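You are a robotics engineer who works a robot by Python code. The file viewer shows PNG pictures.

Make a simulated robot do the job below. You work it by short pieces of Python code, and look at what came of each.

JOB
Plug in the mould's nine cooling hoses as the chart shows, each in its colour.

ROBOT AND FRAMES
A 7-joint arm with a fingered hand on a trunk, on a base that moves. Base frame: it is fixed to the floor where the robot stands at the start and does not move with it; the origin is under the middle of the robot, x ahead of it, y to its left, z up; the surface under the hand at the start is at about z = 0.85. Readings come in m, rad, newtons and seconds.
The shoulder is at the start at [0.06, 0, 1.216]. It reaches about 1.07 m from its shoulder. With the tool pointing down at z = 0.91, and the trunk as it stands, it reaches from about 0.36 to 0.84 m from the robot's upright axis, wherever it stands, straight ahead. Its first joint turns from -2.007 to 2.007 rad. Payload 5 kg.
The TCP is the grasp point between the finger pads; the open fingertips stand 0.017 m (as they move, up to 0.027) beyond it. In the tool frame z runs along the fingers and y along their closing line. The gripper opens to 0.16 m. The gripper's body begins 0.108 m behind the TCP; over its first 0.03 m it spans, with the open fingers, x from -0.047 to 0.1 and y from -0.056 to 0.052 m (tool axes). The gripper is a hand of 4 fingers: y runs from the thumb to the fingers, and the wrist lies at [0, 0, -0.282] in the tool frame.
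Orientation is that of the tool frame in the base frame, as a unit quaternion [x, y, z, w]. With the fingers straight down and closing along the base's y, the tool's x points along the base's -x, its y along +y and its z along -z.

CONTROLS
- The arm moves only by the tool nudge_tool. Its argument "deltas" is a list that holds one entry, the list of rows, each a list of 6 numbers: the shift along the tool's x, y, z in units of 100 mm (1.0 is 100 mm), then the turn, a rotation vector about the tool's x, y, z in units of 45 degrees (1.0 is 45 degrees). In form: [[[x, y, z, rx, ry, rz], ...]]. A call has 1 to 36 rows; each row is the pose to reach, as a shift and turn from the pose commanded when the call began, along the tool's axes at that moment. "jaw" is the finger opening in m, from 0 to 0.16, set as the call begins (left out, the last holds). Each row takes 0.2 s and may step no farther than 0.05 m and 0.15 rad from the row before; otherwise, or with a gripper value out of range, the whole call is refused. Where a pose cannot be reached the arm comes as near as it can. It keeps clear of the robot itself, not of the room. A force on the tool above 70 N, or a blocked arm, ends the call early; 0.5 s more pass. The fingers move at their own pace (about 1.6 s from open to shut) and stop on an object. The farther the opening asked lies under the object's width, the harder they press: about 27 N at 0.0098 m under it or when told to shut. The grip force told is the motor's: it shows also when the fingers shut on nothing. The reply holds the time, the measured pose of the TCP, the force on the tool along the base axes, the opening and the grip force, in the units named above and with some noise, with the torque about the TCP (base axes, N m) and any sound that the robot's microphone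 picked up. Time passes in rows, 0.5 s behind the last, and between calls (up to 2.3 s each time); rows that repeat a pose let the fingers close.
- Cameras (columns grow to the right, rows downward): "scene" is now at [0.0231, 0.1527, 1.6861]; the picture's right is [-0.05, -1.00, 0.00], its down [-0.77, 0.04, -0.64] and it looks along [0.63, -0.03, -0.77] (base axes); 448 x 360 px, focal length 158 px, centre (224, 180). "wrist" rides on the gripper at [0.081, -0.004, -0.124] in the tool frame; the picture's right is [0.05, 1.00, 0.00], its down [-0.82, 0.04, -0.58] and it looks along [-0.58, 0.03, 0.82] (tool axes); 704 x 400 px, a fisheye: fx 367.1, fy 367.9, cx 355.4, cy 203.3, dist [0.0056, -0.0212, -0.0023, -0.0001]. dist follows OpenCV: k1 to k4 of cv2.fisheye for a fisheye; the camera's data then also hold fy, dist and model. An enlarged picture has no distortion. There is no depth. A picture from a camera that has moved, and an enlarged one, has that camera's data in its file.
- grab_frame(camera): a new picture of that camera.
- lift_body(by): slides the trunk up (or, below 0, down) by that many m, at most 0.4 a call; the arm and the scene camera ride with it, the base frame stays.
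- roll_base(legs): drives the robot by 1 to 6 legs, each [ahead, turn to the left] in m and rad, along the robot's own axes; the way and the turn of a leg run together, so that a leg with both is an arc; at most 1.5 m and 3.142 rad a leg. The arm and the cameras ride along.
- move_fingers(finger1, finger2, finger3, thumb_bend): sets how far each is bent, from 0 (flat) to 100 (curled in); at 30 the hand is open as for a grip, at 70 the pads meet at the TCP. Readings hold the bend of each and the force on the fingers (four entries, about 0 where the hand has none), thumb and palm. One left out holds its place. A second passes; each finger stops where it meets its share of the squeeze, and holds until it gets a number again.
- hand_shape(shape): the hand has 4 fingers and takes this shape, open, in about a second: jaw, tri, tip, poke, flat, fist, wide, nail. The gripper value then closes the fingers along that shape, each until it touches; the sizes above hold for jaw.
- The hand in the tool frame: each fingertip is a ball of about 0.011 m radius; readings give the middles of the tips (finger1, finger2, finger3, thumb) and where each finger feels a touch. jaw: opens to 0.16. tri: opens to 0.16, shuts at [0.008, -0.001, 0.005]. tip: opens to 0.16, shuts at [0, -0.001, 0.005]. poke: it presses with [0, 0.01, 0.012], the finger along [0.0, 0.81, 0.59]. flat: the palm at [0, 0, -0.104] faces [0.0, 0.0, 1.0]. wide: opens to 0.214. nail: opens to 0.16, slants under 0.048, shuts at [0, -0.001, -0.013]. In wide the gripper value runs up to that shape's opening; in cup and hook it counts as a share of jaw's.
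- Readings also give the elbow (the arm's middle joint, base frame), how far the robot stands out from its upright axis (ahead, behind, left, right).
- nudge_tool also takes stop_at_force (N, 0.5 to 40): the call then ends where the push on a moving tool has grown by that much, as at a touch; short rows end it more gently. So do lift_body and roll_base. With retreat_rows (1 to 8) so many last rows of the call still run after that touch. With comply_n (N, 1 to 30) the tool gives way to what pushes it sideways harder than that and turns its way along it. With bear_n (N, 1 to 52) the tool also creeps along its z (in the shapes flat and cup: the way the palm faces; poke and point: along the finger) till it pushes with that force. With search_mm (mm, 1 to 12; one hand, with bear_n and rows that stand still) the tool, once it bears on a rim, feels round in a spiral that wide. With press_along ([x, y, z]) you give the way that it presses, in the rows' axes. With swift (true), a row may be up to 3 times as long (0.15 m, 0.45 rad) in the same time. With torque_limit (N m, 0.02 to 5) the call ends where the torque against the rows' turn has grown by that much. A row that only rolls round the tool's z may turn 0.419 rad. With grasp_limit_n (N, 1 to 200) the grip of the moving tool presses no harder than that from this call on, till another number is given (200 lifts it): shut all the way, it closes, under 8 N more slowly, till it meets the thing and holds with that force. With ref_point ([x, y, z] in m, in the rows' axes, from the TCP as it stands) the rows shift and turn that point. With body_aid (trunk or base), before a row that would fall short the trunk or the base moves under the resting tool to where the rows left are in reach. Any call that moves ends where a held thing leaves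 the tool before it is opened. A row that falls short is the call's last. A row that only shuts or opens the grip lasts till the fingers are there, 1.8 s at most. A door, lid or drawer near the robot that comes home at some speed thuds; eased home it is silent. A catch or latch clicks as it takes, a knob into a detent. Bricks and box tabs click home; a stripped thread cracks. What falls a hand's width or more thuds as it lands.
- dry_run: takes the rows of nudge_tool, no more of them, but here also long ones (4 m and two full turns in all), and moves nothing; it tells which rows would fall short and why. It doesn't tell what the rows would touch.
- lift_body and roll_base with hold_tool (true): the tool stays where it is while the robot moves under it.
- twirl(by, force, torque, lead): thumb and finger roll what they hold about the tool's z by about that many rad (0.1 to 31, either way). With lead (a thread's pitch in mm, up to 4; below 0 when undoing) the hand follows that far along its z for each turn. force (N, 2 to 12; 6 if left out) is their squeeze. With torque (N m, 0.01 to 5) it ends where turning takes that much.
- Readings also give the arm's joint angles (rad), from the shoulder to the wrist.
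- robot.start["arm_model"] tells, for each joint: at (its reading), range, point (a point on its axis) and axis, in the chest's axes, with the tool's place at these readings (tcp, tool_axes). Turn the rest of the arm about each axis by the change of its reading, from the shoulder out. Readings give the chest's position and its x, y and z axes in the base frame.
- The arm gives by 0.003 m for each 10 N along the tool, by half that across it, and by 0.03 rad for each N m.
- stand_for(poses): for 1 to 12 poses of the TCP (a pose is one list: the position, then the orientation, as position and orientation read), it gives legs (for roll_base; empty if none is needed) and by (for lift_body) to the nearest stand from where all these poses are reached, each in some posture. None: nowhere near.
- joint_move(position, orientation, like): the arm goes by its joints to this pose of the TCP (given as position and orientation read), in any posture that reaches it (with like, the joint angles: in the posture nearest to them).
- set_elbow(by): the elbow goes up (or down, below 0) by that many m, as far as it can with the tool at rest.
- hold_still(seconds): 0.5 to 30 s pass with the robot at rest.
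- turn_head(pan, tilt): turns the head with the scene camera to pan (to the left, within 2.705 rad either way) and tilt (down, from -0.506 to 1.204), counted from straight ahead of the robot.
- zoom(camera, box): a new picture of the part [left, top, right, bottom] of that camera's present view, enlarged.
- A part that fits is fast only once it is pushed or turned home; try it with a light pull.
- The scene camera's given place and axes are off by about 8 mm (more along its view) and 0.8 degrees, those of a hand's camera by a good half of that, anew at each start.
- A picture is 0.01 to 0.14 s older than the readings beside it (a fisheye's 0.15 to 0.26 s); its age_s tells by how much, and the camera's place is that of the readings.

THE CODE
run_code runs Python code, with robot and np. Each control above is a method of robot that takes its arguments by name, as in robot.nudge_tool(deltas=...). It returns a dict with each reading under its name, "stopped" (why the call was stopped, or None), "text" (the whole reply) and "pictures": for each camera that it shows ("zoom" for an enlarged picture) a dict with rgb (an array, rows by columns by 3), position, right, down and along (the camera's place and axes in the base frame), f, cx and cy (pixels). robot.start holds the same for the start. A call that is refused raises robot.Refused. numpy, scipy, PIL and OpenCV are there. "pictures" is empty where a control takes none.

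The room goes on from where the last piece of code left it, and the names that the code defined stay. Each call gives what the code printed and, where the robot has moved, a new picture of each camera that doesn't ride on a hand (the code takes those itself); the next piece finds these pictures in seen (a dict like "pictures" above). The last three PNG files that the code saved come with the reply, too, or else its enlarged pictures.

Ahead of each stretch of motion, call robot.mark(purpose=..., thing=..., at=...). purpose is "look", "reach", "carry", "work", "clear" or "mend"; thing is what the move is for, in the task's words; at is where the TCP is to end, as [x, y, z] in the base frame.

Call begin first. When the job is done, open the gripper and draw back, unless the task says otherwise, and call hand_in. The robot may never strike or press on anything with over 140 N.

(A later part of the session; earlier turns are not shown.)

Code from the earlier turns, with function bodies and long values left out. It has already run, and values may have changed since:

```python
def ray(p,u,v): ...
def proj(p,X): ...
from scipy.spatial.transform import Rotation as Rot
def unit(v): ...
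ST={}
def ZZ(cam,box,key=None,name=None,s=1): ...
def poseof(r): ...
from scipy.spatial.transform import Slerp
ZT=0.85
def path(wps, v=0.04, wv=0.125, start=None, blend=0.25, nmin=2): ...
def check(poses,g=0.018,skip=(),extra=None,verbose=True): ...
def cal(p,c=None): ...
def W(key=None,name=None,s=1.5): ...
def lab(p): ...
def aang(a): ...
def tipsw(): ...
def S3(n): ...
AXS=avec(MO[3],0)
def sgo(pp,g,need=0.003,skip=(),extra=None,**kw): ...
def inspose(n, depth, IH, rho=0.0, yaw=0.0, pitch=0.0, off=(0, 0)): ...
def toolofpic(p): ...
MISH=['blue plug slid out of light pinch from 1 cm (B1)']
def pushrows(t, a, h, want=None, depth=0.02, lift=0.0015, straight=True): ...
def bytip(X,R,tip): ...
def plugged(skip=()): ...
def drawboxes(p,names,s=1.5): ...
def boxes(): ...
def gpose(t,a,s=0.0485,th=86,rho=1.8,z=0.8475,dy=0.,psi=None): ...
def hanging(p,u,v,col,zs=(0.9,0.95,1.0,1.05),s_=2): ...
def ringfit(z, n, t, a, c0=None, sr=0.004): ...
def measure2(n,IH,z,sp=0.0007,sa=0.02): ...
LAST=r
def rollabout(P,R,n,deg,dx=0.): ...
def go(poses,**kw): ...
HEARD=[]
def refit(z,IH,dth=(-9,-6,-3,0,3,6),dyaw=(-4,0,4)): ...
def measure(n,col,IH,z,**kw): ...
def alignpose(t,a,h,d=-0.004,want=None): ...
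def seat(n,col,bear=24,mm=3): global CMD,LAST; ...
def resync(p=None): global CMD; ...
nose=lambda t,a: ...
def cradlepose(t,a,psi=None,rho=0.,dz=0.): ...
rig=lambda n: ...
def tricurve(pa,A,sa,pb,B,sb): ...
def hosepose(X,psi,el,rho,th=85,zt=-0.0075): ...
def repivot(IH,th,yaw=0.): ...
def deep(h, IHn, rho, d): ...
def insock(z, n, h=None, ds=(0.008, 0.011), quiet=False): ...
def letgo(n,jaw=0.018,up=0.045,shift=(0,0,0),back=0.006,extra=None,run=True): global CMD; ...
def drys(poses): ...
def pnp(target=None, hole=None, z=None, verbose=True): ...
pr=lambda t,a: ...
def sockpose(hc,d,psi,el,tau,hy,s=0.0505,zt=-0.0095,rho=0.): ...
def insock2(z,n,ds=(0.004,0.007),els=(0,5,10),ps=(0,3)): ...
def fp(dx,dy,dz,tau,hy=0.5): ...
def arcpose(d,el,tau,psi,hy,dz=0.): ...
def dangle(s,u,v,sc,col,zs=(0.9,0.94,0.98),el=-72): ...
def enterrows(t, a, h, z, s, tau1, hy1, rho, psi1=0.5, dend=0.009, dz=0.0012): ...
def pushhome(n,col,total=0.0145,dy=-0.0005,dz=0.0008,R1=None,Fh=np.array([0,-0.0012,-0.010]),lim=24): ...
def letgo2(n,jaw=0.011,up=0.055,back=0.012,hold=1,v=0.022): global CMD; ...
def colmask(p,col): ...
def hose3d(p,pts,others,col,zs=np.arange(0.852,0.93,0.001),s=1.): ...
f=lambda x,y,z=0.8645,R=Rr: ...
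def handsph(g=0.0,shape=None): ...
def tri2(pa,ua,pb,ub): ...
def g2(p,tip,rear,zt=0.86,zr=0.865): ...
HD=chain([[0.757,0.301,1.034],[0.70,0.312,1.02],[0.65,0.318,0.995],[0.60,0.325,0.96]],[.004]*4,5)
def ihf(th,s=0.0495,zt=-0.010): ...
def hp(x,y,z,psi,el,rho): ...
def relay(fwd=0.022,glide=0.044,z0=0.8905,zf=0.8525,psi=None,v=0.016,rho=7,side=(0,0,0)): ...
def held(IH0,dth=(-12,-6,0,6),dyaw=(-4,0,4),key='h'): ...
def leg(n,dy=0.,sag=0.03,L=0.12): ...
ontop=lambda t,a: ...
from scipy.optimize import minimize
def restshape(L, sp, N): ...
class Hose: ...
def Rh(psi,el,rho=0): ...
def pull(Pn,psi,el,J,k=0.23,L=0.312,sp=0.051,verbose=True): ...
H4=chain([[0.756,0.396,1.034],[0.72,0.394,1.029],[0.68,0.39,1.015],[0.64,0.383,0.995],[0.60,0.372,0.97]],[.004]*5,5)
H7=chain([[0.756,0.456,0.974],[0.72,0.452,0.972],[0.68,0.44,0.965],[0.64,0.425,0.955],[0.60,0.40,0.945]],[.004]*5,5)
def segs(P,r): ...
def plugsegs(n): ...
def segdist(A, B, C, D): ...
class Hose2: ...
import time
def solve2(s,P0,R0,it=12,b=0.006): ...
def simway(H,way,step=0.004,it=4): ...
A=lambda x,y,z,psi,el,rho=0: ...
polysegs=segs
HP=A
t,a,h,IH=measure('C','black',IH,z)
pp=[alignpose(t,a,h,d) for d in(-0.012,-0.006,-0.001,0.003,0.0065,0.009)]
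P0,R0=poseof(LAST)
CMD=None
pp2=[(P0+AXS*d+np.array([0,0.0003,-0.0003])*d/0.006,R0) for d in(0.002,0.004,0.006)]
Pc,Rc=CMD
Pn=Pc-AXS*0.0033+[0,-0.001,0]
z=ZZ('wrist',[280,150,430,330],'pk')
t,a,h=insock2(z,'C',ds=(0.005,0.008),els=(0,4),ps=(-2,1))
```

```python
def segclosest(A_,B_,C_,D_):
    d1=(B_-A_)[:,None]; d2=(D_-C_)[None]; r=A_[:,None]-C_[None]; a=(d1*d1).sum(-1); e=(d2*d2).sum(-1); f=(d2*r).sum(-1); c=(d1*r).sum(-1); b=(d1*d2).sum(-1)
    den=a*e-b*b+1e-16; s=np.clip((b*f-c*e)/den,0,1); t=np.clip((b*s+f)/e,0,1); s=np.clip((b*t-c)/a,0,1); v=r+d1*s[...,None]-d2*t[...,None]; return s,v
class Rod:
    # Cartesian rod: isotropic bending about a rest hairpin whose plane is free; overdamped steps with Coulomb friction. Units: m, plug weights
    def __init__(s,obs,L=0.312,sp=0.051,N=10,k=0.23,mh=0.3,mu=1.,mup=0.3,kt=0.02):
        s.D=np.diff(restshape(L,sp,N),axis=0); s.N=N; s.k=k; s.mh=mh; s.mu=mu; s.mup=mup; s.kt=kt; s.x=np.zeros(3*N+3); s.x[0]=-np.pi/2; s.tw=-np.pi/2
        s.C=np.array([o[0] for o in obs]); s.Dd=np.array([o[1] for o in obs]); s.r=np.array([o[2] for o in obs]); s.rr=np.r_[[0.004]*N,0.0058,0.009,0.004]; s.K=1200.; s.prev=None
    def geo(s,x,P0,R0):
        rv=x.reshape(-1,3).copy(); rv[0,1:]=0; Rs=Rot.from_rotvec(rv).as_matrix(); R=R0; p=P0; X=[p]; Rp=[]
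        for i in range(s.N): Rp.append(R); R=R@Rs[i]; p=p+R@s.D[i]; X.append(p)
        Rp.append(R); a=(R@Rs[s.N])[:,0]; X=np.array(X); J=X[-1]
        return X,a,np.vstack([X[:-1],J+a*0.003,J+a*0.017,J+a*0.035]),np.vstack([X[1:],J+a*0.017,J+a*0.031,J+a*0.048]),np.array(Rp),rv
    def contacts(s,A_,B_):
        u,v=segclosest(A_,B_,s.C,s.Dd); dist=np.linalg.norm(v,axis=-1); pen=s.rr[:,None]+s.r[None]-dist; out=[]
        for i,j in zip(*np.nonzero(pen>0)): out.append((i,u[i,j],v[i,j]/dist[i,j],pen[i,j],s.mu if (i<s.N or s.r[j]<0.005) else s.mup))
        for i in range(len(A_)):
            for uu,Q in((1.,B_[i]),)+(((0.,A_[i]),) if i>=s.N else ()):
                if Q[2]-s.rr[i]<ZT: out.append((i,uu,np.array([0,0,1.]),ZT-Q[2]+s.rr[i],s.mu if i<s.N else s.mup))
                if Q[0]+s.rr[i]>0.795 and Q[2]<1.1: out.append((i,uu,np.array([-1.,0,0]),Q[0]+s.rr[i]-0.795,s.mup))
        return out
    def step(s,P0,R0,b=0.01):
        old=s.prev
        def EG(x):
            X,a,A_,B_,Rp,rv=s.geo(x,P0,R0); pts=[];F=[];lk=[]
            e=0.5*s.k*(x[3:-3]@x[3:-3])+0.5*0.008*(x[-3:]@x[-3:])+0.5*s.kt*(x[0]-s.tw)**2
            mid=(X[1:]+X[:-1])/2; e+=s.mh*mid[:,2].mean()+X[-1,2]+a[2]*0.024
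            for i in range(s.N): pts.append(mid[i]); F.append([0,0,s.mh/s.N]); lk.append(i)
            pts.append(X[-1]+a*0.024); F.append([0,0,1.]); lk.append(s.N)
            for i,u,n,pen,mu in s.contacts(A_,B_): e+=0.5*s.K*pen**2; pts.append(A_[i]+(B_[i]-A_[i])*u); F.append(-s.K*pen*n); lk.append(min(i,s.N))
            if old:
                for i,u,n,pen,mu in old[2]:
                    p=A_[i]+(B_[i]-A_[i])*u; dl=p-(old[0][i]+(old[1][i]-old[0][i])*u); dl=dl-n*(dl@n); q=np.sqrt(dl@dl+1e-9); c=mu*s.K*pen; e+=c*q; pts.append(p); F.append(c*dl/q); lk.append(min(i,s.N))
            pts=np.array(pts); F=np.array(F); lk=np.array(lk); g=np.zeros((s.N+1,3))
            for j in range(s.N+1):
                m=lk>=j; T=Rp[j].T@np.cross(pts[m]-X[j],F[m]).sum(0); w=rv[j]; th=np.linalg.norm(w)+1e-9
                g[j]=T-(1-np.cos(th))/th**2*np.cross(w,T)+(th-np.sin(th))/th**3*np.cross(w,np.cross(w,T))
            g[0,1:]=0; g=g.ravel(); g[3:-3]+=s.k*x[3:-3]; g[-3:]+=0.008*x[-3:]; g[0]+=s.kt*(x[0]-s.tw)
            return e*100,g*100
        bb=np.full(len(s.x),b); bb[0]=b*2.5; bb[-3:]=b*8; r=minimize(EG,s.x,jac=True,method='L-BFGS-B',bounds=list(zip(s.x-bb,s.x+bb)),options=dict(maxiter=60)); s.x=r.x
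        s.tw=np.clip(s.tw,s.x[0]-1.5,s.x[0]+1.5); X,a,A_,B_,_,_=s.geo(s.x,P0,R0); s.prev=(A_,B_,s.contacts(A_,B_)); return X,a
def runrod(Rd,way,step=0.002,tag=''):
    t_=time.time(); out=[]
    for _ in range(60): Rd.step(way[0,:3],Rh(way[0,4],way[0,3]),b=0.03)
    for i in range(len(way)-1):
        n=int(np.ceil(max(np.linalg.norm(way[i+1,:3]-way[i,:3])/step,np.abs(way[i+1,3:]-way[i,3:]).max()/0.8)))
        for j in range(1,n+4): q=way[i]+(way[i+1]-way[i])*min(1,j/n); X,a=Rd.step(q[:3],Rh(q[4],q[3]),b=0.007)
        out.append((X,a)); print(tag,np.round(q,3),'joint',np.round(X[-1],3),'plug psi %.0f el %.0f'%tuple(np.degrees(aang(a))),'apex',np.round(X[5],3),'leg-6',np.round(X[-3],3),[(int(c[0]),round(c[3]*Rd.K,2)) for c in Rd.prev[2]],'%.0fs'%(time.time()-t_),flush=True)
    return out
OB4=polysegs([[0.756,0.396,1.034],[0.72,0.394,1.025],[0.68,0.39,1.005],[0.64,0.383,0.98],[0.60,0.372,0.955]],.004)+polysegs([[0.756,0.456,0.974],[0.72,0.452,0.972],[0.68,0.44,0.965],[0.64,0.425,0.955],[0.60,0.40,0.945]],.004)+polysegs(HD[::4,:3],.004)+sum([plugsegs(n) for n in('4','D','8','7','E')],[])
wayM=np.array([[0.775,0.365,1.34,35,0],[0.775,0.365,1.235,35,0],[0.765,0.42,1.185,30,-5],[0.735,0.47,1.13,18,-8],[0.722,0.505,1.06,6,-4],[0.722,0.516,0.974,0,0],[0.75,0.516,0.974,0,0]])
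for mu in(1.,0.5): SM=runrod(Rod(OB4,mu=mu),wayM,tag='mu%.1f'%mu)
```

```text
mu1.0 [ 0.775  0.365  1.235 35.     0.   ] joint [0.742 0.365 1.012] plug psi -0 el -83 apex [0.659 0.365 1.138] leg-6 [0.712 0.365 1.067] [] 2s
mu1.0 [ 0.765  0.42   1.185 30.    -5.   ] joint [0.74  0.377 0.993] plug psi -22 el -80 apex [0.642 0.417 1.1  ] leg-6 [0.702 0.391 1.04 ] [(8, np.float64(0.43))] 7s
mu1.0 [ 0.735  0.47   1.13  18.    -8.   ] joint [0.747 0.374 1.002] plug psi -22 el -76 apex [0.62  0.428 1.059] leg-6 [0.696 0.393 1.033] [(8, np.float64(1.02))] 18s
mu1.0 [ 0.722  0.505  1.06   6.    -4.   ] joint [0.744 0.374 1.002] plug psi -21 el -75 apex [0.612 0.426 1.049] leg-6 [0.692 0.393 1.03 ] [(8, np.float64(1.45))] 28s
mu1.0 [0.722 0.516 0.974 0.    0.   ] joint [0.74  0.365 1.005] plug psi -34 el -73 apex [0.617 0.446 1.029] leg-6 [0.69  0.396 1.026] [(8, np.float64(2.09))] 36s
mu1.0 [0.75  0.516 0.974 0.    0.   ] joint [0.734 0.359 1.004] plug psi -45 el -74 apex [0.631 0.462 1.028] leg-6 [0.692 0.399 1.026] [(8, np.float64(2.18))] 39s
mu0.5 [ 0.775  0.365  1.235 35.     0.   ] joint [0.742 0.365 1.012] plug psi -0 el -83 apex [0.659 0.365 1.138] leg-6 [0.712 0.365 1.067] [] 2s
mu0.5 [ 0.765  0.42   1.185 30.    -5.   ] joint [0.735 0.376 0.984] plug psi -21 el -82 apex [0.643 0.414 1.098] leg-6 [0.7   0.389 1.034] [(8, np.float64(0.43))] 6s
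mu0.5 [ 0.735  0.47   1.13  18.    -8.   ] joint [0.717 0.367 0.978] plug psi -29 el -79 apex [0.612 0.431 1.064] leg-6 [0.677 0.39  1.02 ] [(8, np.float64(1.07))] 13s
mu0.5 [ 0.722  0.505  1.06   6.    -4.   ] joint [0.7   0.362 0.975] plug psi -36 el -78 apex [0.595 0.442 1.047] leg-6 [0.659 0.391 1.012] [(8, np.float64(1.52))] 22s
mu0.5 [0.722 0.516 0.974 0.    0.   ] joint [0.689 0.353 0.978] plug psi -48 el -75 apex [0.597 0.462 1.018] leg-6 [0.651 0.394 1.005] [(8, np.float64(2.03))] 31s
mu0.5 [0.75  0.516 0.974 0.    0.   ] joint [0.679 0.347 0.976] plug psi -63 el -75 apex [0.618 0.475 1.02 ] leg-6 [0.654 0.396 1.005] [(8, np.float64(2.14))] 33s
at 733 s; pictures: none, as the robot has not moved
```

```python
def runrod(Rd,way,step=0.0025,tag='',show_=None):
    t_=time.time(); out=[]
    for _ in range(60): Rd.step(way[0,:3],Rh(way[0,4],way[0,3]),b=0.03)
    for i in range(len(way)-1):
        n=int(np.ceil(max(np.linalg.norm(way[i+1,:3]-way[i,:3])/step,np.abs(way[i+1,3:]-way[i,3:]).max()/1.0)))
        for j in range(1,n+4): q=way[i]+(way[i+1]-way[i])*min(1,j/n); X,a=Rd.step(q[:3],Rh(q[4],q[3]),b=0.008)
        out.append((X,a))
        if show_ is None or i in show_: print(tag,np.round(q,3),'J',np.round(X[-1],3),'plug %.0f %.0f'%tuple(np.degrees(aang(a))),'apex',np.round(X[5],3),'leg-6',np.round(X[-3],3),'leg %.0f %.0f'%tuple(np.degrees(aang(unit(X[-2]-X[-3])))),[(round(float(c[0]+c[1]),1),round(float(c[3]*Rd.K),2)) for c in Rd.prev[2]],flush=True)
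    return out
wayM=np.array([[0.785,0.378,1.32,38,0],[0.785,0.378,1.237,38,0],[0.78,0.43,1.215,34,0],[0.755,0.47,1.16,24,-6],[0.728,0.50,1.09,10,-6],[0.724,0.516,1.02,3,-3],[0.724,0.516,0.974,0,0],[0.755,0.516,0.974,0,0]])
for mu in(1.,0.5): SM=runrod(Rod(OB4,mu=mu),wayM,tag='mu%.1f'%mu)
```

```text
mu1.0 [ 0.785  0.378  1.237 38.     0.   ] J [0.756 0.378 1.011] plug -0 -83 apex [0.672 0.378 1.137] leg-6 [0.726 0.378 1.065] leg -0 -59 []
mu1.0 [ 0.78   0.43   1.215 34.     0.   ] J [0.754 0.381 1.007] plug -24 -81 apex [0.663 0.42  1.121] leg-6 [0.72  0.396 1.057] leg -24 -51 [(9.0, 0.16), (9.0, 0.23)]
mu1.0 [ 0.755  0.47   1.16  24.    -6.   ] J [0.76  0.375 1.015] plug -30 -75 apex [0.64  0.443 1.074] leg-6 [0.713 0.401 1.045] leg -29 -25 [(8.9, 0.69), (9.0, 0.25)]
mu1.0 [ 0.728  0.5    1.09  10.    -6.   ] J [0.763 0.378 1.021] plug -21 -72 apex [0.623 0.428 1.045] leg-6 [0.707 0.398 1.038] leg -19 -11 [(8.9, 0.91), (9.0, 0.5)]
mu1.0 [ 0.724  0.516  1.02   3.    -3.   ] J [0.761 0.377 1.021] plug -25 -72 apex [0.622 0.432 1.04 ] leg-6 [0.704 0.399 1.036] leg -21 -9 [(8.8, 1.35), (9.0, 0.5)]
mu1.0 [0.724 0.516 0.974 0.    0.   ] J [0.759 0.374 1.023] plug -31 -71 apex [0.626 0.442 1.031] leg-6 [0.704 0.401 1.034] leg -26 -6 [(8.7, 1.75), (8.6, 0.55)]
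mu1.0 [0.755 0.516 0.974 0.    0.   ] J [0.755 0.368 1.022] plug -38 -72 apex [0.637 0.46  1.028] leg-6 [0.706 0.404 1.035] leg -36 -7 [(8.7, 1.64), (8.6, 0.62)]
mu0.5 [ 0.785  0.378  1.237 38.     0.   ] J [0.756 0.378 1.011] plug -0 -83 apex [0.672 0.378 1.137] leg-6 [0.726 0.378 1.065] leg -0 -59 []
mu0.5 [ 0.78   0.43   1.215 34.     0.   ] J [0.753 0.381 1.006] plug -25 -82 apex [0.663 0.42  1.121] leg-6 [0.72  0.396 1.056] leg -24 -51 [(9.0, 0.18), (9.0, 0.2)]
mu0.5 [ 0.755  0.47   1.16  24.    -6.   ] J [0.748 0.373 1.009] plug -32 -77 apex [0.636 0.444 1.079] leg-6 [0.704 0.4   1.043] leg -31 -30 [(8.8, 0.88), (8.8, 0.07)]
mu0.5 [ 0.728  0.5    1.09  10.    -6.   ] J [0.7   0.368 0.996] plug -42 -75 apex [0.595 0.46  1.05 ] leg-6 [0.657 0.404 1.023] leg -40 -22 [(9.0, 0.36), (9.0, 0.05), (9.1, 0.69), (9.0, 0.18)]
mu0.5 [ 0.724  0.516  1.02   3.    -3.   ] J [0.684 0.365 0.994] plug -47 -72 apex [0.584 0.474 1.021] leg-6 [0.642 0.409 1.01 ] leg -46 -11 [(9.1, 1.5)]
mu0.5 [0.724 0.516 0.974 0.    0.   ] J [0.678 0.364 0.996] plug -49 -69 apex [0.583 0.48  0.997] leg-6 [0.637 0.411 1.001] leg -49 -1 [(9.0, 0.04), (9.2, 1.63)]
mu0.5 [0.755 0.516 0.974 0.    0.   ] J [0.671 0.36  0.994] plug -65 -70 apex [0.61  0.497 0.999] leg-6 [0.644 0.416 1.001] leg -64 -2 [(9.0, 0.19), (9.1, 1.55)]
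at 733 s; pictures: none, as the robot has not moved
```

```python
OB5=polysegs([[0.756,0.576,0.974],[0.72,0.577,0.968],[0.68,0.577,0.953],[0.645,0.574,0.935],[0.625,0.56,0.92],[0.63,0.54,0.905],[0.68,0.525,0.905],[0.756,0.516,0.914]],.004)+polysegs([[0.756,0.576,0.914],[0.70,0.574,0.908],[0.65,0.562,0.89],[0.60,0.555,0.87]],.004)+polysegs([[0.745,0.636,0.856],[0.70,0.621,0.854],[0.665,0.61,0.854],[0.61,0.61,0.857]],.004)+sum([plugsegs(n) for n in('5','9','10')],[])
way5=np.array([[0.735,0.671,0.914,0,0],[0.72,0.671,0.95,0,10],[0.715,0.63,1.01,0,15],[0.72,0.56,1.02,0,10],[0.724,0.516,1.0,0,0],[0.724,0.516,0.974,0,0],[0.755,0.516,0.974,0,0]])
for mu in(1.,): 
    Rd=Rod(OB5,mu=mu); Rd.x[0]=Rd.tw=-1.2; S5=runrod(Rd,way5,tag='mu%.1f'%mu)
```

```text
mu1.0 [ 0.72   0.671  0.95   0.    10.   ] J [0.721 0.678 0.861] plug 9 -4 apex [0.584 0.653 0.908] leg-6 [0.661 0.669 0.875] leg 9 -12 [(12.0, 0.8)]
mu1.0 [ 0.715  0.63   1.01   0.    15.   ] J [0.682 0.642 0.873] plug 32 -24 apex [0.578 0.597 0.97 ] leg-6 [0.637 0.623 0.912] leg 22 -38 [(13.0, 0.49)]
mu1.0 [ 0.72  0.56  1.02  0.   10.  ] J [0.677 0.608 0.88 ] plug 52 -33 apex [0.581 0.544 0.977] leg-6 [0.637 0.581 0.92 ] leg 33 -38 [(12.0, 0.17), (13.0, 0.36)]
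mu1.0 [0.724 0.516 1.    0.    0.   ] J [0.678 0.606 0.879] plug 57 -32 apex [0.581 0.536 0.97 ] leg-6 [0.637 0.577 0.916] leg 34 -35 [(7.5, 0.18), (12.0, 0.48), (13.0, 0.14)]
mu1.0 [0.724 0.516 0.974 0.    0.   ] J [0.681 0.603 0.876] plug 66 -25 apex [0.58  0.52  0.946] leg-6 [0.637 0.567 0.902] leg 38 -24 [(11.7, 0.81)]
mu1.0 [0.755 0.516 0.974 0.    0.   ] J [0.67  0.608 0.869] plug 38 -9 apex [0.606 0.511 0.958] leg-6 [0.633 0.568 0.899] leg 49 -30 [(7.3, 1.65), (11.4, 1.17)]
at 733 s; pictures: none, as the robot has not moved
```

```python
MISH.append('black plug tried loosely in the mouth of C (6 mm, not latched) as a rest, drawn out again')
P0,R0=CMD
robot.mark(purpose='mend',thing='black hose: hang its free end over the red hose of socket 4, within reach',at=[0.768,0.372,1.24])
pp=[(P0-AXS*d,R0) for d in(0.004,0.011,0.019)]
wp=[HP(0.718,0.672,0.93,2,1),HP(0.718,0.68,1.03,2,8),HP(0.735,0.68,1.16,2,25),HP(0.755,0.64,1.305,0,36),HP(0.765,0.50,1.35,0,38),HP(0.768,0.372,1.335,0,38)]
pp+=path(wp,start=pp[-1],v=0.036); drys(pp); print('tip x max below 1.11: %.3f'%max((P+R@IH[0])[0] for P,R in pp[3:] if (P+R@IH[0])[2]<1.115))
r=sgo(pp,0.0,0.01,exact=True); tipsw()
s=ZZ('scene',[175,90,255,170],'d3','z.png',1.6)
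```

```text
dry: every row is in reach
tip x max below 1.11: 0.780
24 rows; ik err 0.0002 q [-0.05  0.13  0.22  1.69 -0.56  0.68 -1.25] 
  clear: [(-0.0084, ('cam', 'chart'), 6), (0.0153, ('th', 'p5'), 0), (0.0202, ('palm', 'postL'), 0), (0.0214, ('palm', 'top'), 0), (0.0299, ('palm', 'mould'), 0), (0.031, ('f3', 'postL'), 0)]
NOT RUN
[[0.0306, 0.0926, 0.0047], [-0.0002, 0.0094, -0.0109], [-0.0305, 0.0917, 0.0054], [0.0004, -0.0126, -0.013]] [0.0, 1.0, 0.0, 0.0, 1.8, 0.1] z [0.897, 0.9165, 0.9045, 0.9185]
at 733 s; pictures: scene, z.png
```

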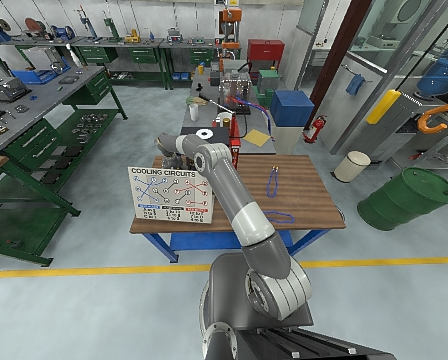

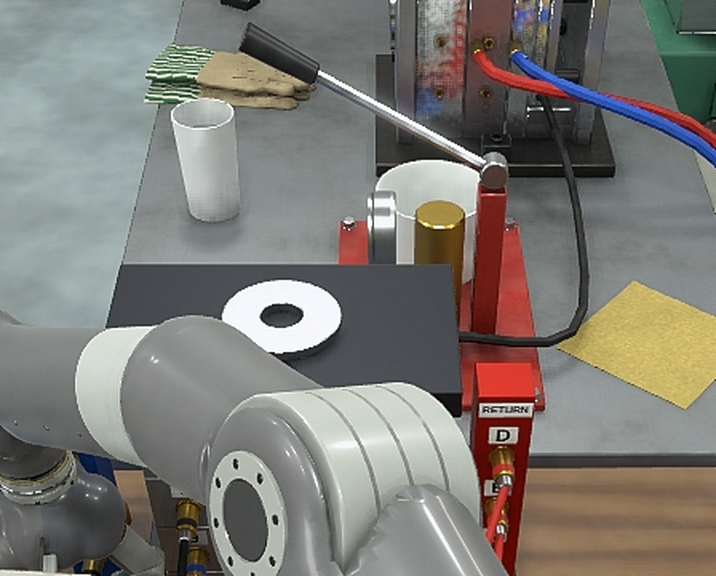

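```python
P0,R0=CMD
pp=[(P0-AXS*d,R0) for d in(0.004,0.011,0.018)]
wp=[HP(0.724,0.674,0.93,2,-2),HP(0.727,0.68,0.99,3,-9),HP(0.728,0.68,1.06,3,-6),HP(0.74,0.68,1.17,2,16),HP(0.755,0.64,1.305,0,36),HP(0.765,0.50,1.35,0,38),HP(0.768,0.372,1.335,0,38)]
pp+=path(wp,start=pp[-1],v=0.034,blend=0.2); drys(pp); print('tip x max below 1.11: %.3f'%max((P+R@IH[0])[0] for P,R in pp[3:] if (P+R@IH[0])[2]<1.115))
r=sgo(pp,0.0,0.008,exact=True); tipsw()
s=ZZ('scene',[175,90,255,170],'d3','z.png',1.6)
```

```text
dry: every row is in reach
tip x max below 1.11: 0.789
25 rows; ik err 0.0001 q [-0.02  0.13  0.24  1.69 -0.56  0.68 -1.25] 
  clear: [(0.0132, ('palm', 'top'), 5), (0.0153, ('th', 'p5'), 0), (0.0187, ('palm', 'postL'), 5), (0.0262, ('cam', 'chart'), 5), (0.0299, ('palm', 'mould'), 0), (0.031, ('f3', 'postL'), 0)]
t 738.3 pos [0.7639, 0.3746, 1.3348] F [0.3, 0.5, -0.5] T [-0.02, -0.01, 0.0] gap 0.0 gf 27.4 q [-0.056, 0.122, 0.215, 1.7, -0.574, 0.682, -1.227] stopped None
  > touch: [-, [-0.0077, 0.0025, -0.0088], -, [-0.008, -0.0055, -0.0098]]
  > joints allow a turn about the tool's z of: [4.363, -1.745]
  err mm [-4.1  2.6 -0.2] deg 0.31
[[0.0298, 0.0935, 0.004], [0.0006, 0.0092, -0.0117], [-0.0299, 0.0945, 0.0053], [0.0006, -0.0122, -0.0132]] [0.0, 1.0, 0.1, 0.0, 2.7, 0.0] z [1.3108, 1.3426, 1.3522, 1.3437]
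at 739 s; pictures: scene, z.png
```

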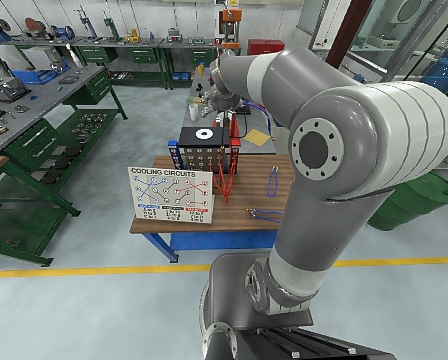

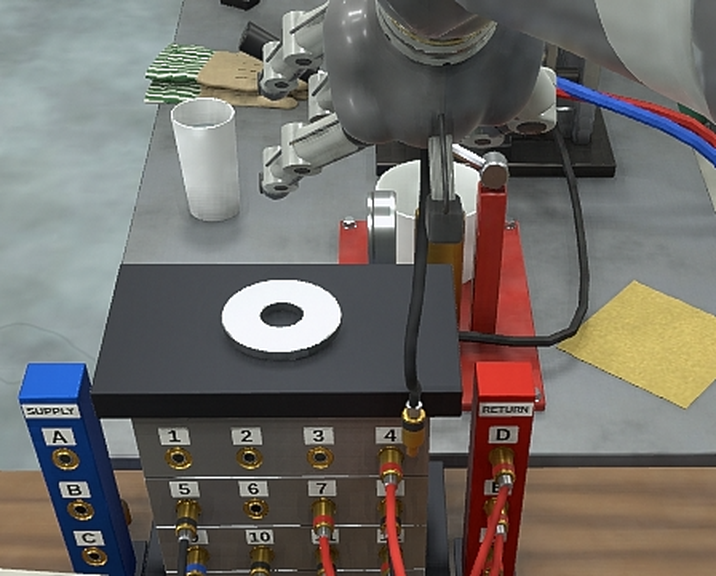

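```python
s=ST['d3']; o,d=ray(cal(s),414/1.6,430/1.6)
for zz in(1.06,1.07,1.08,1.09,1.10): print(zz,np.round(o+d*(zz-o[2])/d[2],3))
res=dangle(s,414,430,1.6,'black',zs=(1.07,1.08,1.09,1.10),el=-75); print('joint',np.round(res[0]-res[1]*0.052,4))
print('socket 4 px',proj(cal(s),S3('4'))*1.6,'D',proj(cal(s),S3('D'))*1.6,'3',proj(cal(s),S3('3'))*1.6)
```

```text
1.06 [0.798 0.376 1.06 ]
1.07 [0.787 0.377 1.07 ]
1.08 [0.775 0.377 1.08 ]
1.09 [0.763 0.378 1.09 ]
1.1 [0.752 0.378 1.1  ]
free tip [0.7648 0.3759 1.0632] psi -168.2 el -89.6 inl 134
free tip [0.7649 0.3759 1.0631] psi -168.1 el -89.5 inl 134
free tip [0.7732 0.3753 1.0556] psi -143.4 el -88.9 inl 87
joint [0.7652 0.376  1.1152]
socket 4 px [[390.5719 456.3034]] D [[501.518  455.7321]] 3 [[320.0729 456.6476]]
at 741 s; pictures: o.png
```

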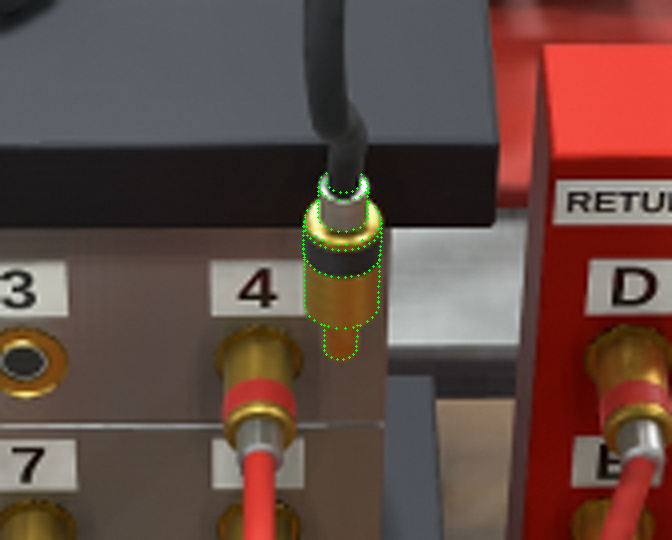

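```python
for L,k in((0.312,0.23),(0.335,0.33),(0.35,0.42)):
    Rd=Rod(OB4,L=L,k=k)
    for _ in range(80): X,a_=Rd.step(np.array([0.764,0.36,1.542]),Rh(0,43),b=0.03)
    print(L,k,np.round(X[-1]-[0.764,0.36,1.535],3),'apex',np.round(X[5]-[0.764,0.36,1.535],3))
G6=inspose('6',-0.016,IH,0,0,0); G6=(G6[0]-[0.002,0,0],G6[1]); print(np.round(G6[0],4))
wayH=[(0.755,0.373,1.29,0,38),(0.755,0.376,1.242,0,38),(0.755,0.43,1.218,0,34),(0.745,0.475,1.165,-4,22),(0.724,0.505,1.095,-5,6),(0.722,0.516,1.02,-2,-3)]
wp=[HP(*x) for x in wayH]+[G6]
pp=path(wp,start=CMD,v=0.018,wv=0.08,blend=0.2); drys(pp); check(pp,0.0,extra=dict(plugged(),H4=H4,H7=H7))
print('tip x max below 1.115: %.3f'%max((P+R@IH[0])[0] for P,R in pp if (P+R@IH[0])[2]<1.115))
wayM=np.array([[0.764,0.375,1.342,43,0]]+[[x[0],x[1],x[2]+0.008,x[4]+4,x[3]] for x in wayH]+[[0.72,0.516,0.974,3,0],[0.755,0.516,0.974,3,0]])
for L,k,mu in((0.335,0.33,1.),(0.335,0.33,0.5)): SM=runrod(Rod(OB4,L=L,k=k,mu=mu),wayM,tag='mu%.1f'%mu,show_=(1,3,4,6,7))
```

```text
0.312 0.23 [-0.023 -0.    -0.224] apex [-0.108 -0.    -0.099]
0.335 0.33 [-0.014  0.    -0.223] apex [-0.121  0.    -0.101]
0.35 0.42 [-0.006  0.    -0.219] apex [-0.128 -0.    -0.103]
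[0.7187 0.5158 0.9659]
dry: every row is in reach
26 rows; ik err 0.0001 q [-0.21  0.8   0.31  1.47 -0.62  0.93 -1.2 ] 
  clear: [(0.0115, ('f3', 'top'), 16), (0.0115, ('th', 'H7'), 25), (0.0139, ('f3', 'p5'), 25), (0.0177, ('th', 'p7'), 25), (0.0205, ('cam', 'chart'), 23), (0.0245, ('f2', 'p5'), 25)]
tip x max below 1.115: 0.782
mu1.0 [ 0.755  0.376  1.25  42.     0.   ] J [0.74  0.376 1.021] plug -0 -81 apex [0.633 0.376 1.143] leg-6 [0.699 0.376 1.074] leg -0 -51 []
mu1.0 [ 0.745  0.475  1.173 26.    -4.   ] J [0.719 0.443 0.979] plug -30 -77 apex [0.608 0.484 1.089] leg-6 [0.675 0.46  1.026] leg -21 -43 [(10.2, 0.24)]
mu1.0 [ 0.724  0.505  1.103 10.    -5.   ] J [0.718 0.443 0.977] plug -30 -68 apex [0.582 0.505 1.036] leg-6 [0.661 0.47  1.   ] leg -25 -19 [(10.0, 0.64)]
mu1.0 [0.72  0.516 0.974 3.    0.   ] J [0.717 0.444 0.979] plug -31 -61 apex [0.57 0.49 0.95] leg-6 [0.654 0.459 0.963] leg -12 16 [(9.5, 1.61), (10.2, 0.09), (10.1, 0.53)]
mu1.0 [0.755 0.516 0.974 3.    0.   ] J [0.715 0.439 0.981] plug -32 -62 apex [0.601 0.537 0.951] leg-6 [0.663 0.475 0.958] leg -34 21 [(9.5, 1.57)]
mu0.5 [ 0.755  0.376  1.25  42.     0.   ] J [0.74  0.376 1.021] plug -0 -81 apex [0.633 0.376 1.143] leg-6 [0.699 0.376 1.074] leg -0 -51 []
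mu0.5 [ 0.745  0.475  1.173 26.    -4.   ] J [0.72  0.443 0.977] plug -28 -78 apex [0.609 0.483 1.087] leg-6 [0.676 0.46  1.024] leg -21 -44 [(10.0, 0.24)]
mu0.5 [ 0.724  0.505  1.103 10.    -5.   ] J [0.715 0.441 0.973] plug -27 -73 apex [0.582 0.503 1.037] leg-6 [0.66  0.468 0.999] leg -25 -22 [(9.8, 0.66), (10.0, 0.1)]
mu0.5 [0.72  0.516 0.974 3.    0.   ] J [0.715 0.443 0.979] plug -24 -62 apex [0.569 0.493 0.952] leg-6 [0.651 0.458 0.963] leg -13 15 [(9.5, 1.41), (10.2, 0.33)]
mu0.5 [0.755 0.516 0.974 3.    0.   ] J [0.712 0.437 0.98 ] plug -34 -62 apex [0.601 0.539 0.952] leg-6 [0.661 0.475 0.959] leg -36 20 [(9.5, 1.58)]
at 742 s; pictures: scene
```

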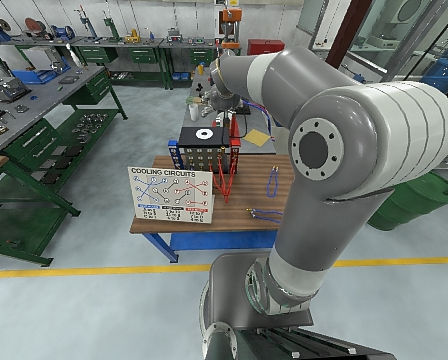

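```python
def mk(wayH): return np.array([[0.764,0.375,1.342,43,0]]+[[x[0],x[1],x[2]+0.008,x[4]+4,x[3]] for x in wayH]+[[0.722,0.516,0.974,3,0],[0.755,0.516,0.974,3,0]])
WA=[(0.765,0.373,1.29,0,38),(0.768,0.376,1.225,0,38),(0.768,0.425,1.195,0,34),(0.75,0.465,1.145,-4,22),(0.726,0.495,1.085,-5,6),(0.723,0.512,1.02,-2,-3)]
WB=[(0.765,0.373,1.29,0,38),(0.768,0.376,1.21,0,38),(0.768,0.42,1.18,0,34),(0.75,0.46,1.135,-4,22),(0.726,0.492,1.08,-5,6),(0.723,0.512,1.02,-2,-3)]
for nm,wy in(('A',WA),('B',WB)):
    for L,k,mu in((0.335,0.33,1.),(0.335,0.33,0.5)): SM=runrod(Rod(OB4,L=L,k=k,mu=mu),mk(wy),tag=nm+' mu%.1f'%mu,show_=(3,6,7),step=0.003)
```

```text
A mu1.0 [ 0.75   0.465  1.153 26.    -4.   ] J [0.758 0.373 1.008] plug -24 -75 apex [0.622 0.434 1.067] leg-6 [0.703 0.395 1.038] leg -22 -23 [(8.6, 0.62), (8.6, 0.42)]
A mu1.0 [0.722 0.516 0.974 3.    0.   ] J [0.737 0.37  1.017] plug -29 -69 apex [0.595 0.446 1.012] leg-6 [0.678 0.4   1.021] leg -27 -0 [(8.8, 1.99), (9.0, 0.16)]
A mu1.0 [0.755 0.516 0.974 3.    0.   ] J [0.732 0.363 1.016] plug -40 -69 apex [0.611 0.468 1.009] leg-6 [0.68  0.405 1.021] leg -39 -0 [(8.7, 2.17)]
A mu0.5 [ 0.75   0.465  1.153 26.    -4.   ] J [0.711 0.468 0.943] plug -4 -82 apex [0.612 0.475 1.07 ] leg-6 [0.673 0.47  0.998] leg -4 -53 []
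A mu0.5 [0.722 0.516 0.974 3.    0.   ] J [0.694 0.543 0.867] plug -112 -16 apex [0.565 0.519 0.955] leg-6 [0.636 0.534 0.899] leg 9 -28 [(12.0, 0.69), (13.0, 0.3)]
A mu0.5 [0.755 0.516 0.974 3.    0.   ] J [0.723 0.527 0.864] plug -77 -10 apex [0.597 0.521 0.959] leg-6 [0.665 0.527 0.898] leg 1 -30 [(12.0, 1.0)]
B mu1.0 [ 0.75   0.46   1.143 26.    -4.   ] J [0.763 0.374 0.994] plug -17 -76 apex [0.624 0.419 1.061] leg-6 [0.707 0.389 1.029] leg -15 -28 [(8.3, 1.01)]
B mu1.0 [0.722 0.516 0.974 3.    0.   ] J [0.744 0.362 0.998] plug -30 -73 apex [0.606 0.44  1.025] leg-6 [0.688 0.392 1.02 ] leg -28 -16 [(8.3, 2.49)]
B mu1.0 [0.755 0.516 0.974 3.    0.   ] J [0.737 0.352 0.997] plug -41 -73 apex [0.622 0.46  1.023] leg-6 [0.689 0.394 1.02 ] leg -41 -17 [(8.3, 2.67)]
B mu0.5 [ 0.75   0.46   1.143 26.    -4.   ] J [0.743 0.37  0.975] plug -19 -78 apex [0.619 0.421 1.064] leg-6 [0.694 0.386 1.018] leg -18 -38 [(8.0, 0.04), (8.1, 1.02)]
B mu0.5 [0.722 0.516 0.974 3.    0.   ] J [0.68  0.356 0.989] plug -46 -70 apex [0.572 0.474 0.995] leg-6 [0.634 0.403 0.998] leg -46 -4 [(8.9, 1.78), (9.0, 0.2)]
B mu0.5 [0.755 0.516 0.974 3.    0.   ] J [0.671 0.35  0.987] plug -62 -71 apex [0.599 0.493 0.997] leg-6 [0.64  0.408 0.998] leg -62 -6 [(8.8, 2.01)]
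at 742 s; pictures: none, as the robot has not moved
```

```python
WB=[(0.763,0.369,1.28,0,38),(0.764,0.372,1.213,0,38),(0.765,0.42,1.182,0,34),(0.748,0.46,1.137,-4,22)]
pp=path([HP(*x) for x in WB],start=CMD,v=0.018,wv=0.08,blend=0.2)
r=sgo(pp,0.0,0.006,extra=dict(H4=H4,H7=H7),exact=True); tipsw()
s=ZZ('scene',[195,125,245,185],'d4','z.png',1.7); w=W('w7','w.png',1.3)
```

```text
15 rows; ik err 0.0002 q [-0.24  0.42  0.2   1.69 -0.72  0.74 -0.92] 
  clear: [(0.0337, ('f3', 'top'), 14), (0.0467, ('f1', 'top'), 13), (0.0492, ('f3', 'mould'), 14), (0.0511, ('f2', 'top'), 14), (0.0516, ('th', 'top'), 14), (0.0619, ('f1', 'mould'), 14)]
t 745.6 pos [0.7465, 0.4629, 1.1384] F [0.0, -1.1, -0.3] T [-0.04, 0.02, 0.01] gap 0.0 gf 26.9 q [-0.243, 0.422, 0.204, 1.693, -0.74, 0.749, -0.902] stopped None
  > touch: [-, [-0.0084, 0.0031, -0.009], -, [-0.008, -0.0059, -0.0096]]
  > joints allow a turn about the tool's z of: [5.411, -2.269]
  err mm [-1.5  2.9  1.4] deg 0.34
[[0.0298, 0.0935, 0.004], [0.0006, 0.0092, -0.0117], [-0.0299, 0.0945, 0.0053], [0.0006, -0.0122, -0.0132]] [0.0, 0.9, 0.1, 0.0, 3.3, 0.0] z [1.12, 1.1483, 1.148, 1.1497]
at 746 s; pictures: scene, z.png, w.png
```

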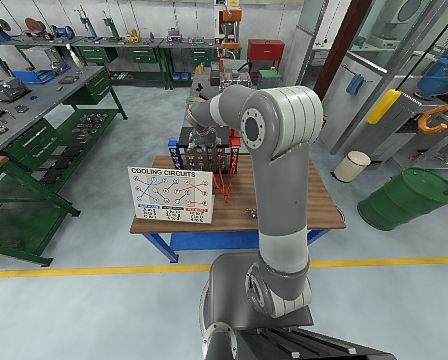

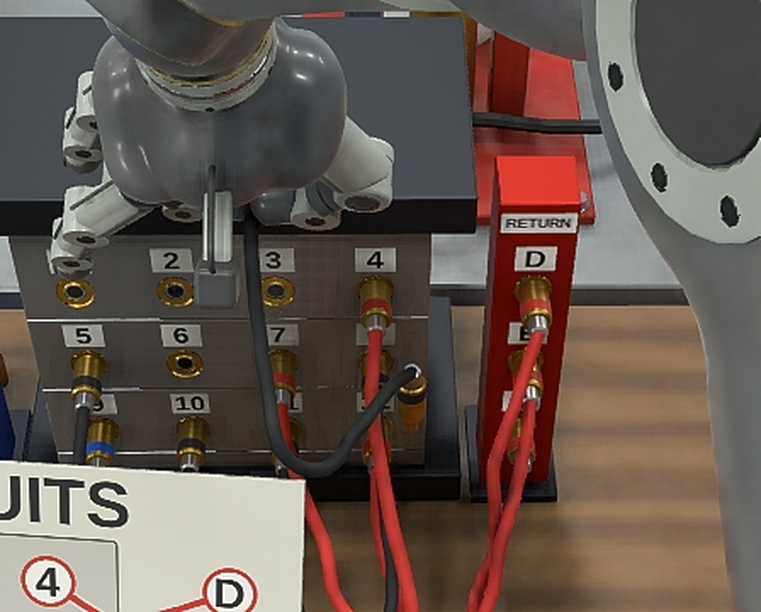

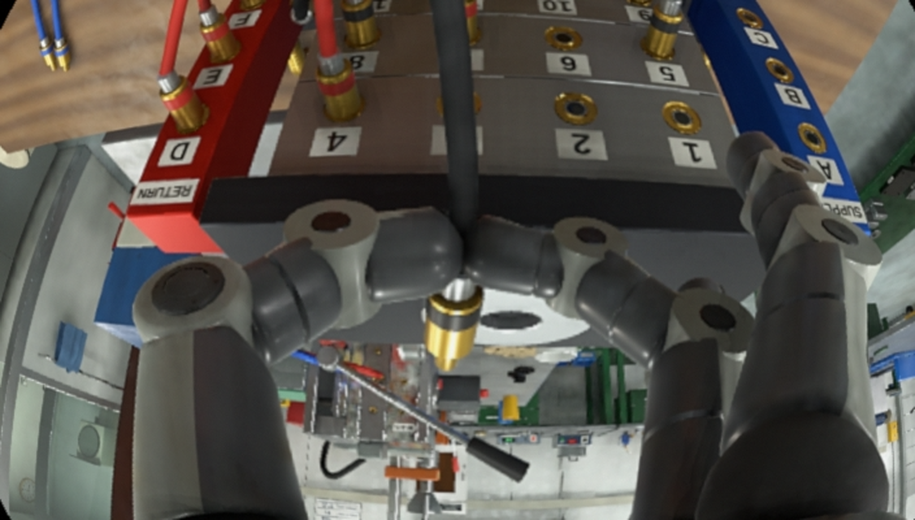

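```python
robot.mark(purpose='carry',thing='black hose to socket 6',at=[float(x) for x in G6[0]+[0.03,0,0]])
wp=[HP(0.724,0.488,1.09,-5,8),HP(0.722,0.512,1.025,-2,-3),G6]
pp=path(wp,start=CMD,v=0.018,wv=0.08,blend=0.15); print('tip',[np.round(P+R@IH[0],3).tolist() for P,R in pp[:7]])
r=sgo(pp,0.0,0.006,extra=dict(H4=H4,H7=H7),exact=True); tipsw()
z=ZZ('wrist',[280,150,430,330]); ZLAST=z; t,a,h,IH=measure('6','black',IH,z)
s=ZZ('scene',[195,125,245,185],'d5','z.png',1.7); w=W('w8','w.png',1.3)
```

```text
tip [[0.797, 0.457, 1.158], [0.792, 0.464, 1.141], [0.787, 0.472, 1.123], [0.782, 0.48, 1.105], [0.781, 0.487, 1.086], [0.781, 0.494, 1.066], [0.781, 0.501, 1.046]]
12 rows; ik err 0.0001 q [-0.21  0.8   0.31  1.47 -0.62  0.93 -1.2 ] 
  clear: [(0.008, ('f3', 'top'), 2), (0.0115, ('th', 'H7'), 11), (0.0139, ('f3', 'p5'), 11), (0.0177, ('th', 'p7'), 11), (0.0203, ('cam', 'chart'), 9), (0.0239, ('f3', 'mould'), 3)]
t 749.5 pos [0.7173, 0.5166, 0.9657] F [0.8, -1.2, 0.4] T [-0.02, 0.04, 0.04] gap 0.0 gf 27.6 q [-0.213, 0.798, 0.305, 1.477, -0.623, 0.922, -1.183] stopped None
  > touch: [-, [-0.0073, 0.003, -0.009], -, [-0.0079, -0.0057, -0.0086]]
  > joints allow a turn about the tool's z of: [5.585, -2.094]
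  err mm [-1.4  0.8 -0.2] deg 0.40
[[0.03, 0.0948, 0.0055], [-0.0009, 0.008, -0.0123], [-0.0299, 0.0945, 0.0053], [0.0001, -0.013, -0.0128]] [0.1, 1.3, 0.0, 0.1, 2.1, 0.0] z [0.9562, 0.978, 0.9649, 0.9783]
held tip [0.7762 0.5197 0.9782] psi 3.8 el 4.8 inl 74
  in hand: s 0.0612 off [0.0004 0.0003 0.0063] theta 86.5 yaw 1.0 tip [-0.0607 -0.0002 -0.0029]
  hole off [0.1 2.8] ring [0.2 2.2] r 5.3 sc 0.85  tip-hole mm [-19.1   3.7   1.4]
at 750 s; pictures: scene, o.png, z.png, w.png
```

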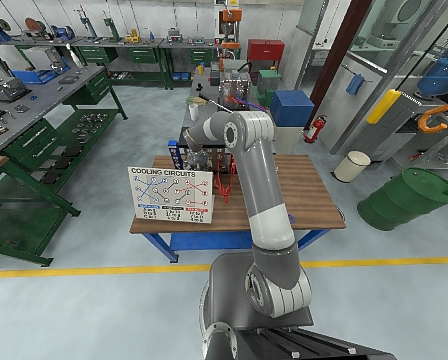

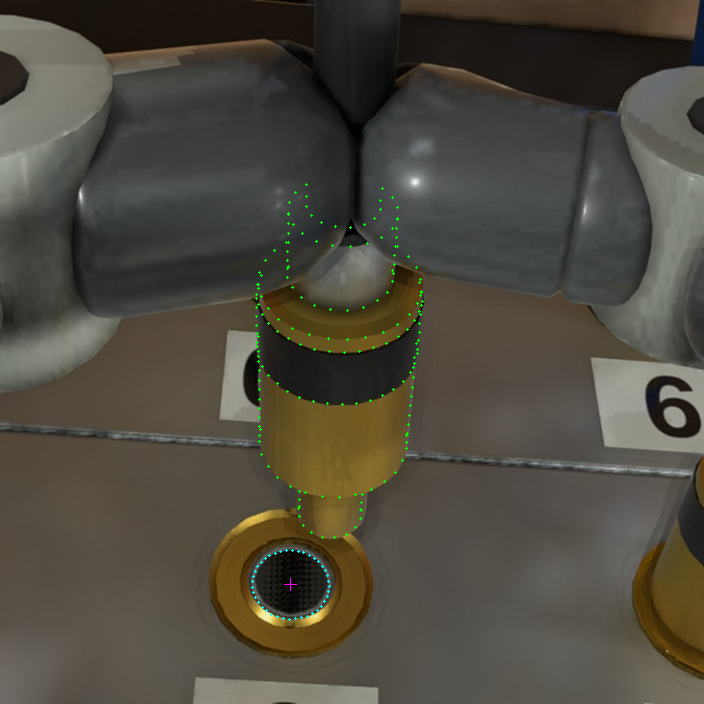

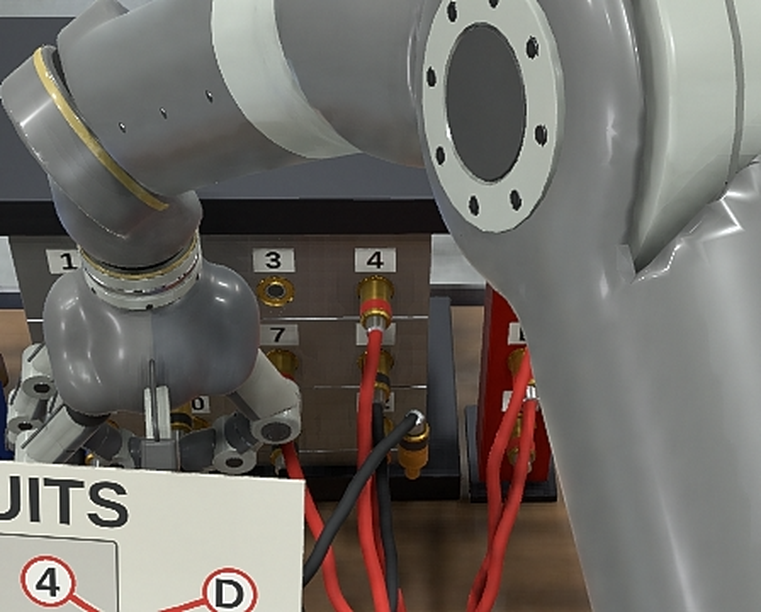

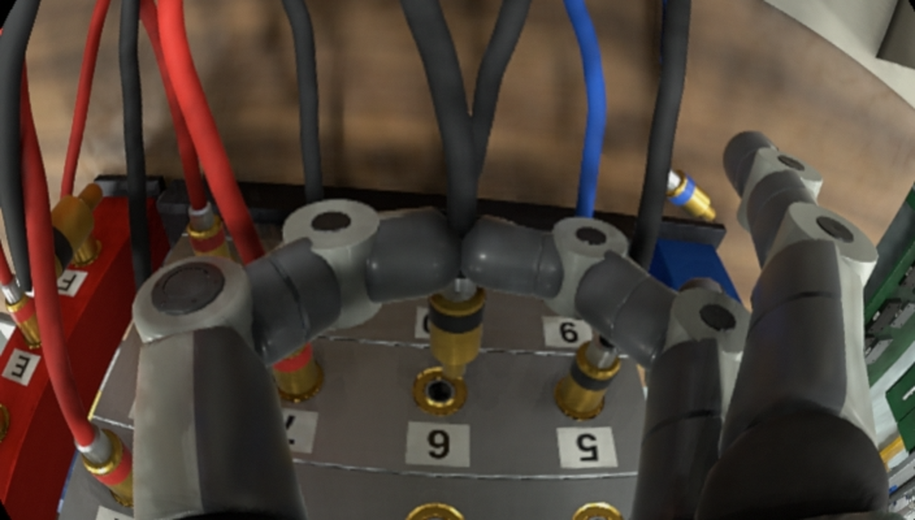

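```python
robot.mark(purpose='work',thing='push the black plug into socket 6',at=[0.752,0.516,0.966])
pp=[alignpose(t,a,h,d) for d in(-0.013,-0.008,-0.005)]; pp=[((CMD[0]+pp[0][0])/2,Slerp([0,1],Rot.from_matrix([CMD[1],pp[0][1]]))(0.5).as_matrix())]+pp
r=sgo(pp,0.0,0.002,exact=True); tipsw()
z=ZZ('wrist',[280,150,430,330]); ZLAST=z; t,a,h,IH=measure2('6',IH,z)
```

```text
4 rows; ik err 0.0001 q [-0.21  0.88  0.31  1.31 -0.62  1.12 -1.27] 
  clear: [(0.0088, ('palm', 'top'), 3), (0.0092, ('f3', 'p5'), 3), (0.0125, ('th', 'p7'), 3), (0.0149, ('f3', 'top'), 3), (0.0154, ('f2', 'p5'), 3), (0.0198, ('palm', 'mould'), 3)]
t 751.1 pos [0.7312, 0.5174, 0.9679] F [-0.2, -0.3, 0.3] T [0.02, 0.06, 0.08] gap 0.0 gf 26.7 q [-0.218, 0.873, 0.302, 1.314, -0.618, 1.11, -1.251] stopped None
  > touch: [-, [-0.0072, 0.0032, -0.0094], -, [-0.0074, -0.0059, -0.0102]]
  > joints allow a turn about the tool's z of: [5.585, -1.92]
  err mm [-0.8  1.1 -1.6] deg 0.46
[[0.0296, 0.0944, 0.0052], [-0.0009, 0.008, -0.0123], [-0.0299, 0.0945, 0.0053], [0.0001, -0.013, -0.0128]] [0.0, 1.3, 0.0, 0.0, 2.1, 0.0] z [0.9609, 0.9802, 0.9642, 0.9807]
held tip [0.7901 0.516  0.975 ] psi -0.3 el 0.2 inl 76
  in hand: s 0.0615 off [0.0004 0.0004 0.0067] theta 86.8 yaw 0.9 tip [-0.0611 -0.0001 -0.0028]
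  hole off [0.4 0.2]  tip-hole mm [-5.2 -0.2  0.8]
at 751 s; pictures: scene, o.png
```

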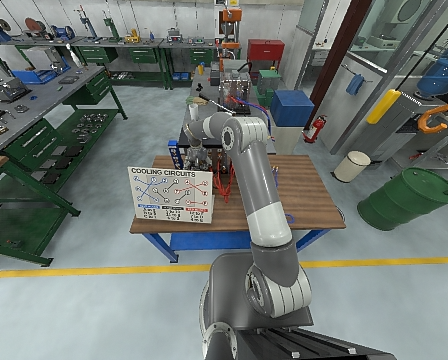

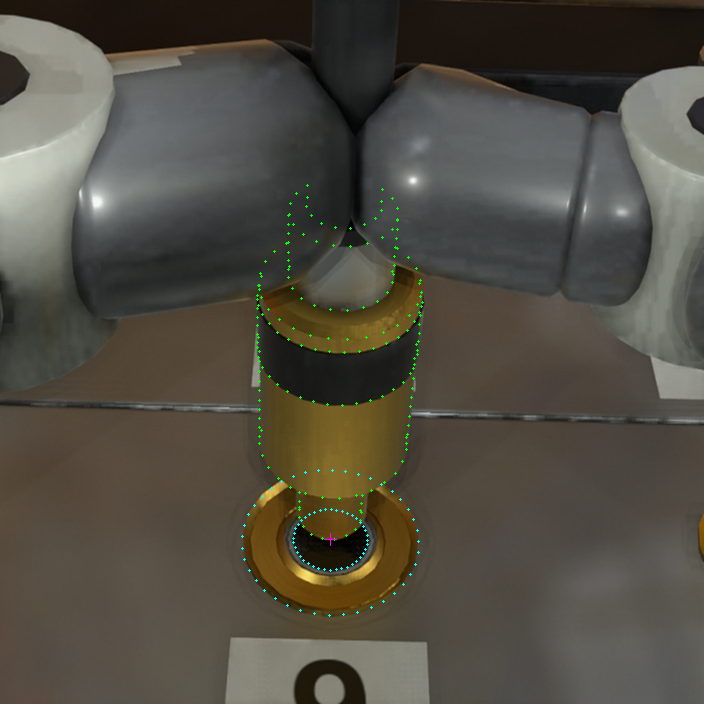

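```python
def enter2(t,a,h,z,rows,th1,s=0.061):
    # rows: (depth, share of the lean, share of it that the plug follows)
    Pp,Rp=toolofpic(z); DC=CMD[0]-Pp; P0,R0=alignpose(t,a,h,0.); Fh=Rp.T@(t-a*s-Pp); th0=np.degrees(np.arccos((Rp.T@a)[2])); out=[]; y=np.cross([0,0,1],AXS)
    for d,f,g in rows:
        ph=np.radians(th0-th1)*f; R=Rot.from_rotvec(-y*ph).as_matrix()@R0; a_=Rot.from_rotvec(-y*ph*g).as_matrix()@AXS
        out.append((h+AXS*d-a_*s-R@Fh+DC,R))
    return out
pp=enter2(t,a,h,z,[(-0.002,0.2,1),(0.001,0.4,1),(0.004,0.62,0.6),(0.007,0.83,0.3),(0.0095,1,0.15)],80)
print([np.round(P,4).tolist() for P,R in pp])
r=sgo(pp,0.0,0.001,exact=True,stop_at_force=13); tipsw()
z=ZZ('wrist',[280,150,430,330]); t,a,h=insock2(z,'6'); s=ZZ('scene',[195,125,245,185],'d6','z.png',1.5)
```

```text
[[0.7353, 0.5164, 0.9674], [0.7385, 0.5164, 0.966], [0.7417, 0.5164, 0.9662], [0.7448, 0.5164, 0.9671], [0.7474, 0.5164, 0.9679]]
5 rows; ik err 0.0002 q [-0.23  0.84  0.28  1.39 -0.63  0.94 -1.15] 
  clear: [(0.0073, ('palm', 'top'), 4), (0.0075, ('f3', 'p5'), 1), (0.0081, ('f3', 'mould'), 4), (0.0084, ('th', 'p7'), 2), (0.0114, ('f2', 'p5'), 2), (0.0121, ('f3', 'top'), 4)]
t 754.0 pos [0.7456, 0.5177, 0.9664] F [-4.5, -0.3, -0.5] T [0.0, 0.05, 0.02] gap 0.0 gf 27.0 q [-0.236, 0.838, 0.276, 1.391, -0.632, 0.942, -1.14] stopped None
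  > touch: [-, [-0.0072, 0.003, -0.0076], -, [-0.0074, -0.0062, -0.0091]]
  > joints allow a turn about the tool's z of: [5.411, -2.094]
  err mm [-1.8  1.3 -1.5] deg 0.23
[[0.0301, 0.0946, 0.0048], [-0.0001, 0.0087, -0.0114], [-0.0299, 0.0945, 0.0034], [0.0001, -0.013, -0.0128]] [0.1, 1.0, 0.0, 0.0, 2.1, 0.0] z [0.9567, 0.9777, 0.9682, 0.979]
  hole off [ 0.2 -1.8]
  depth 6.9 psi -1.7 el 0.5 inl 60
  depth 6.1 psi -3.1 el 10.0 inl 18
  depth 7.5 psi 4.8 el -0.1 inl 16
  in hand: s 0.0614 off [0.0011 0.0009 0.0065] theta 80.7 yaw -0.7 tip [-0.0596 -0.0014  0.0034]
at 754 s; pictures: scene, o.png, z.png
```

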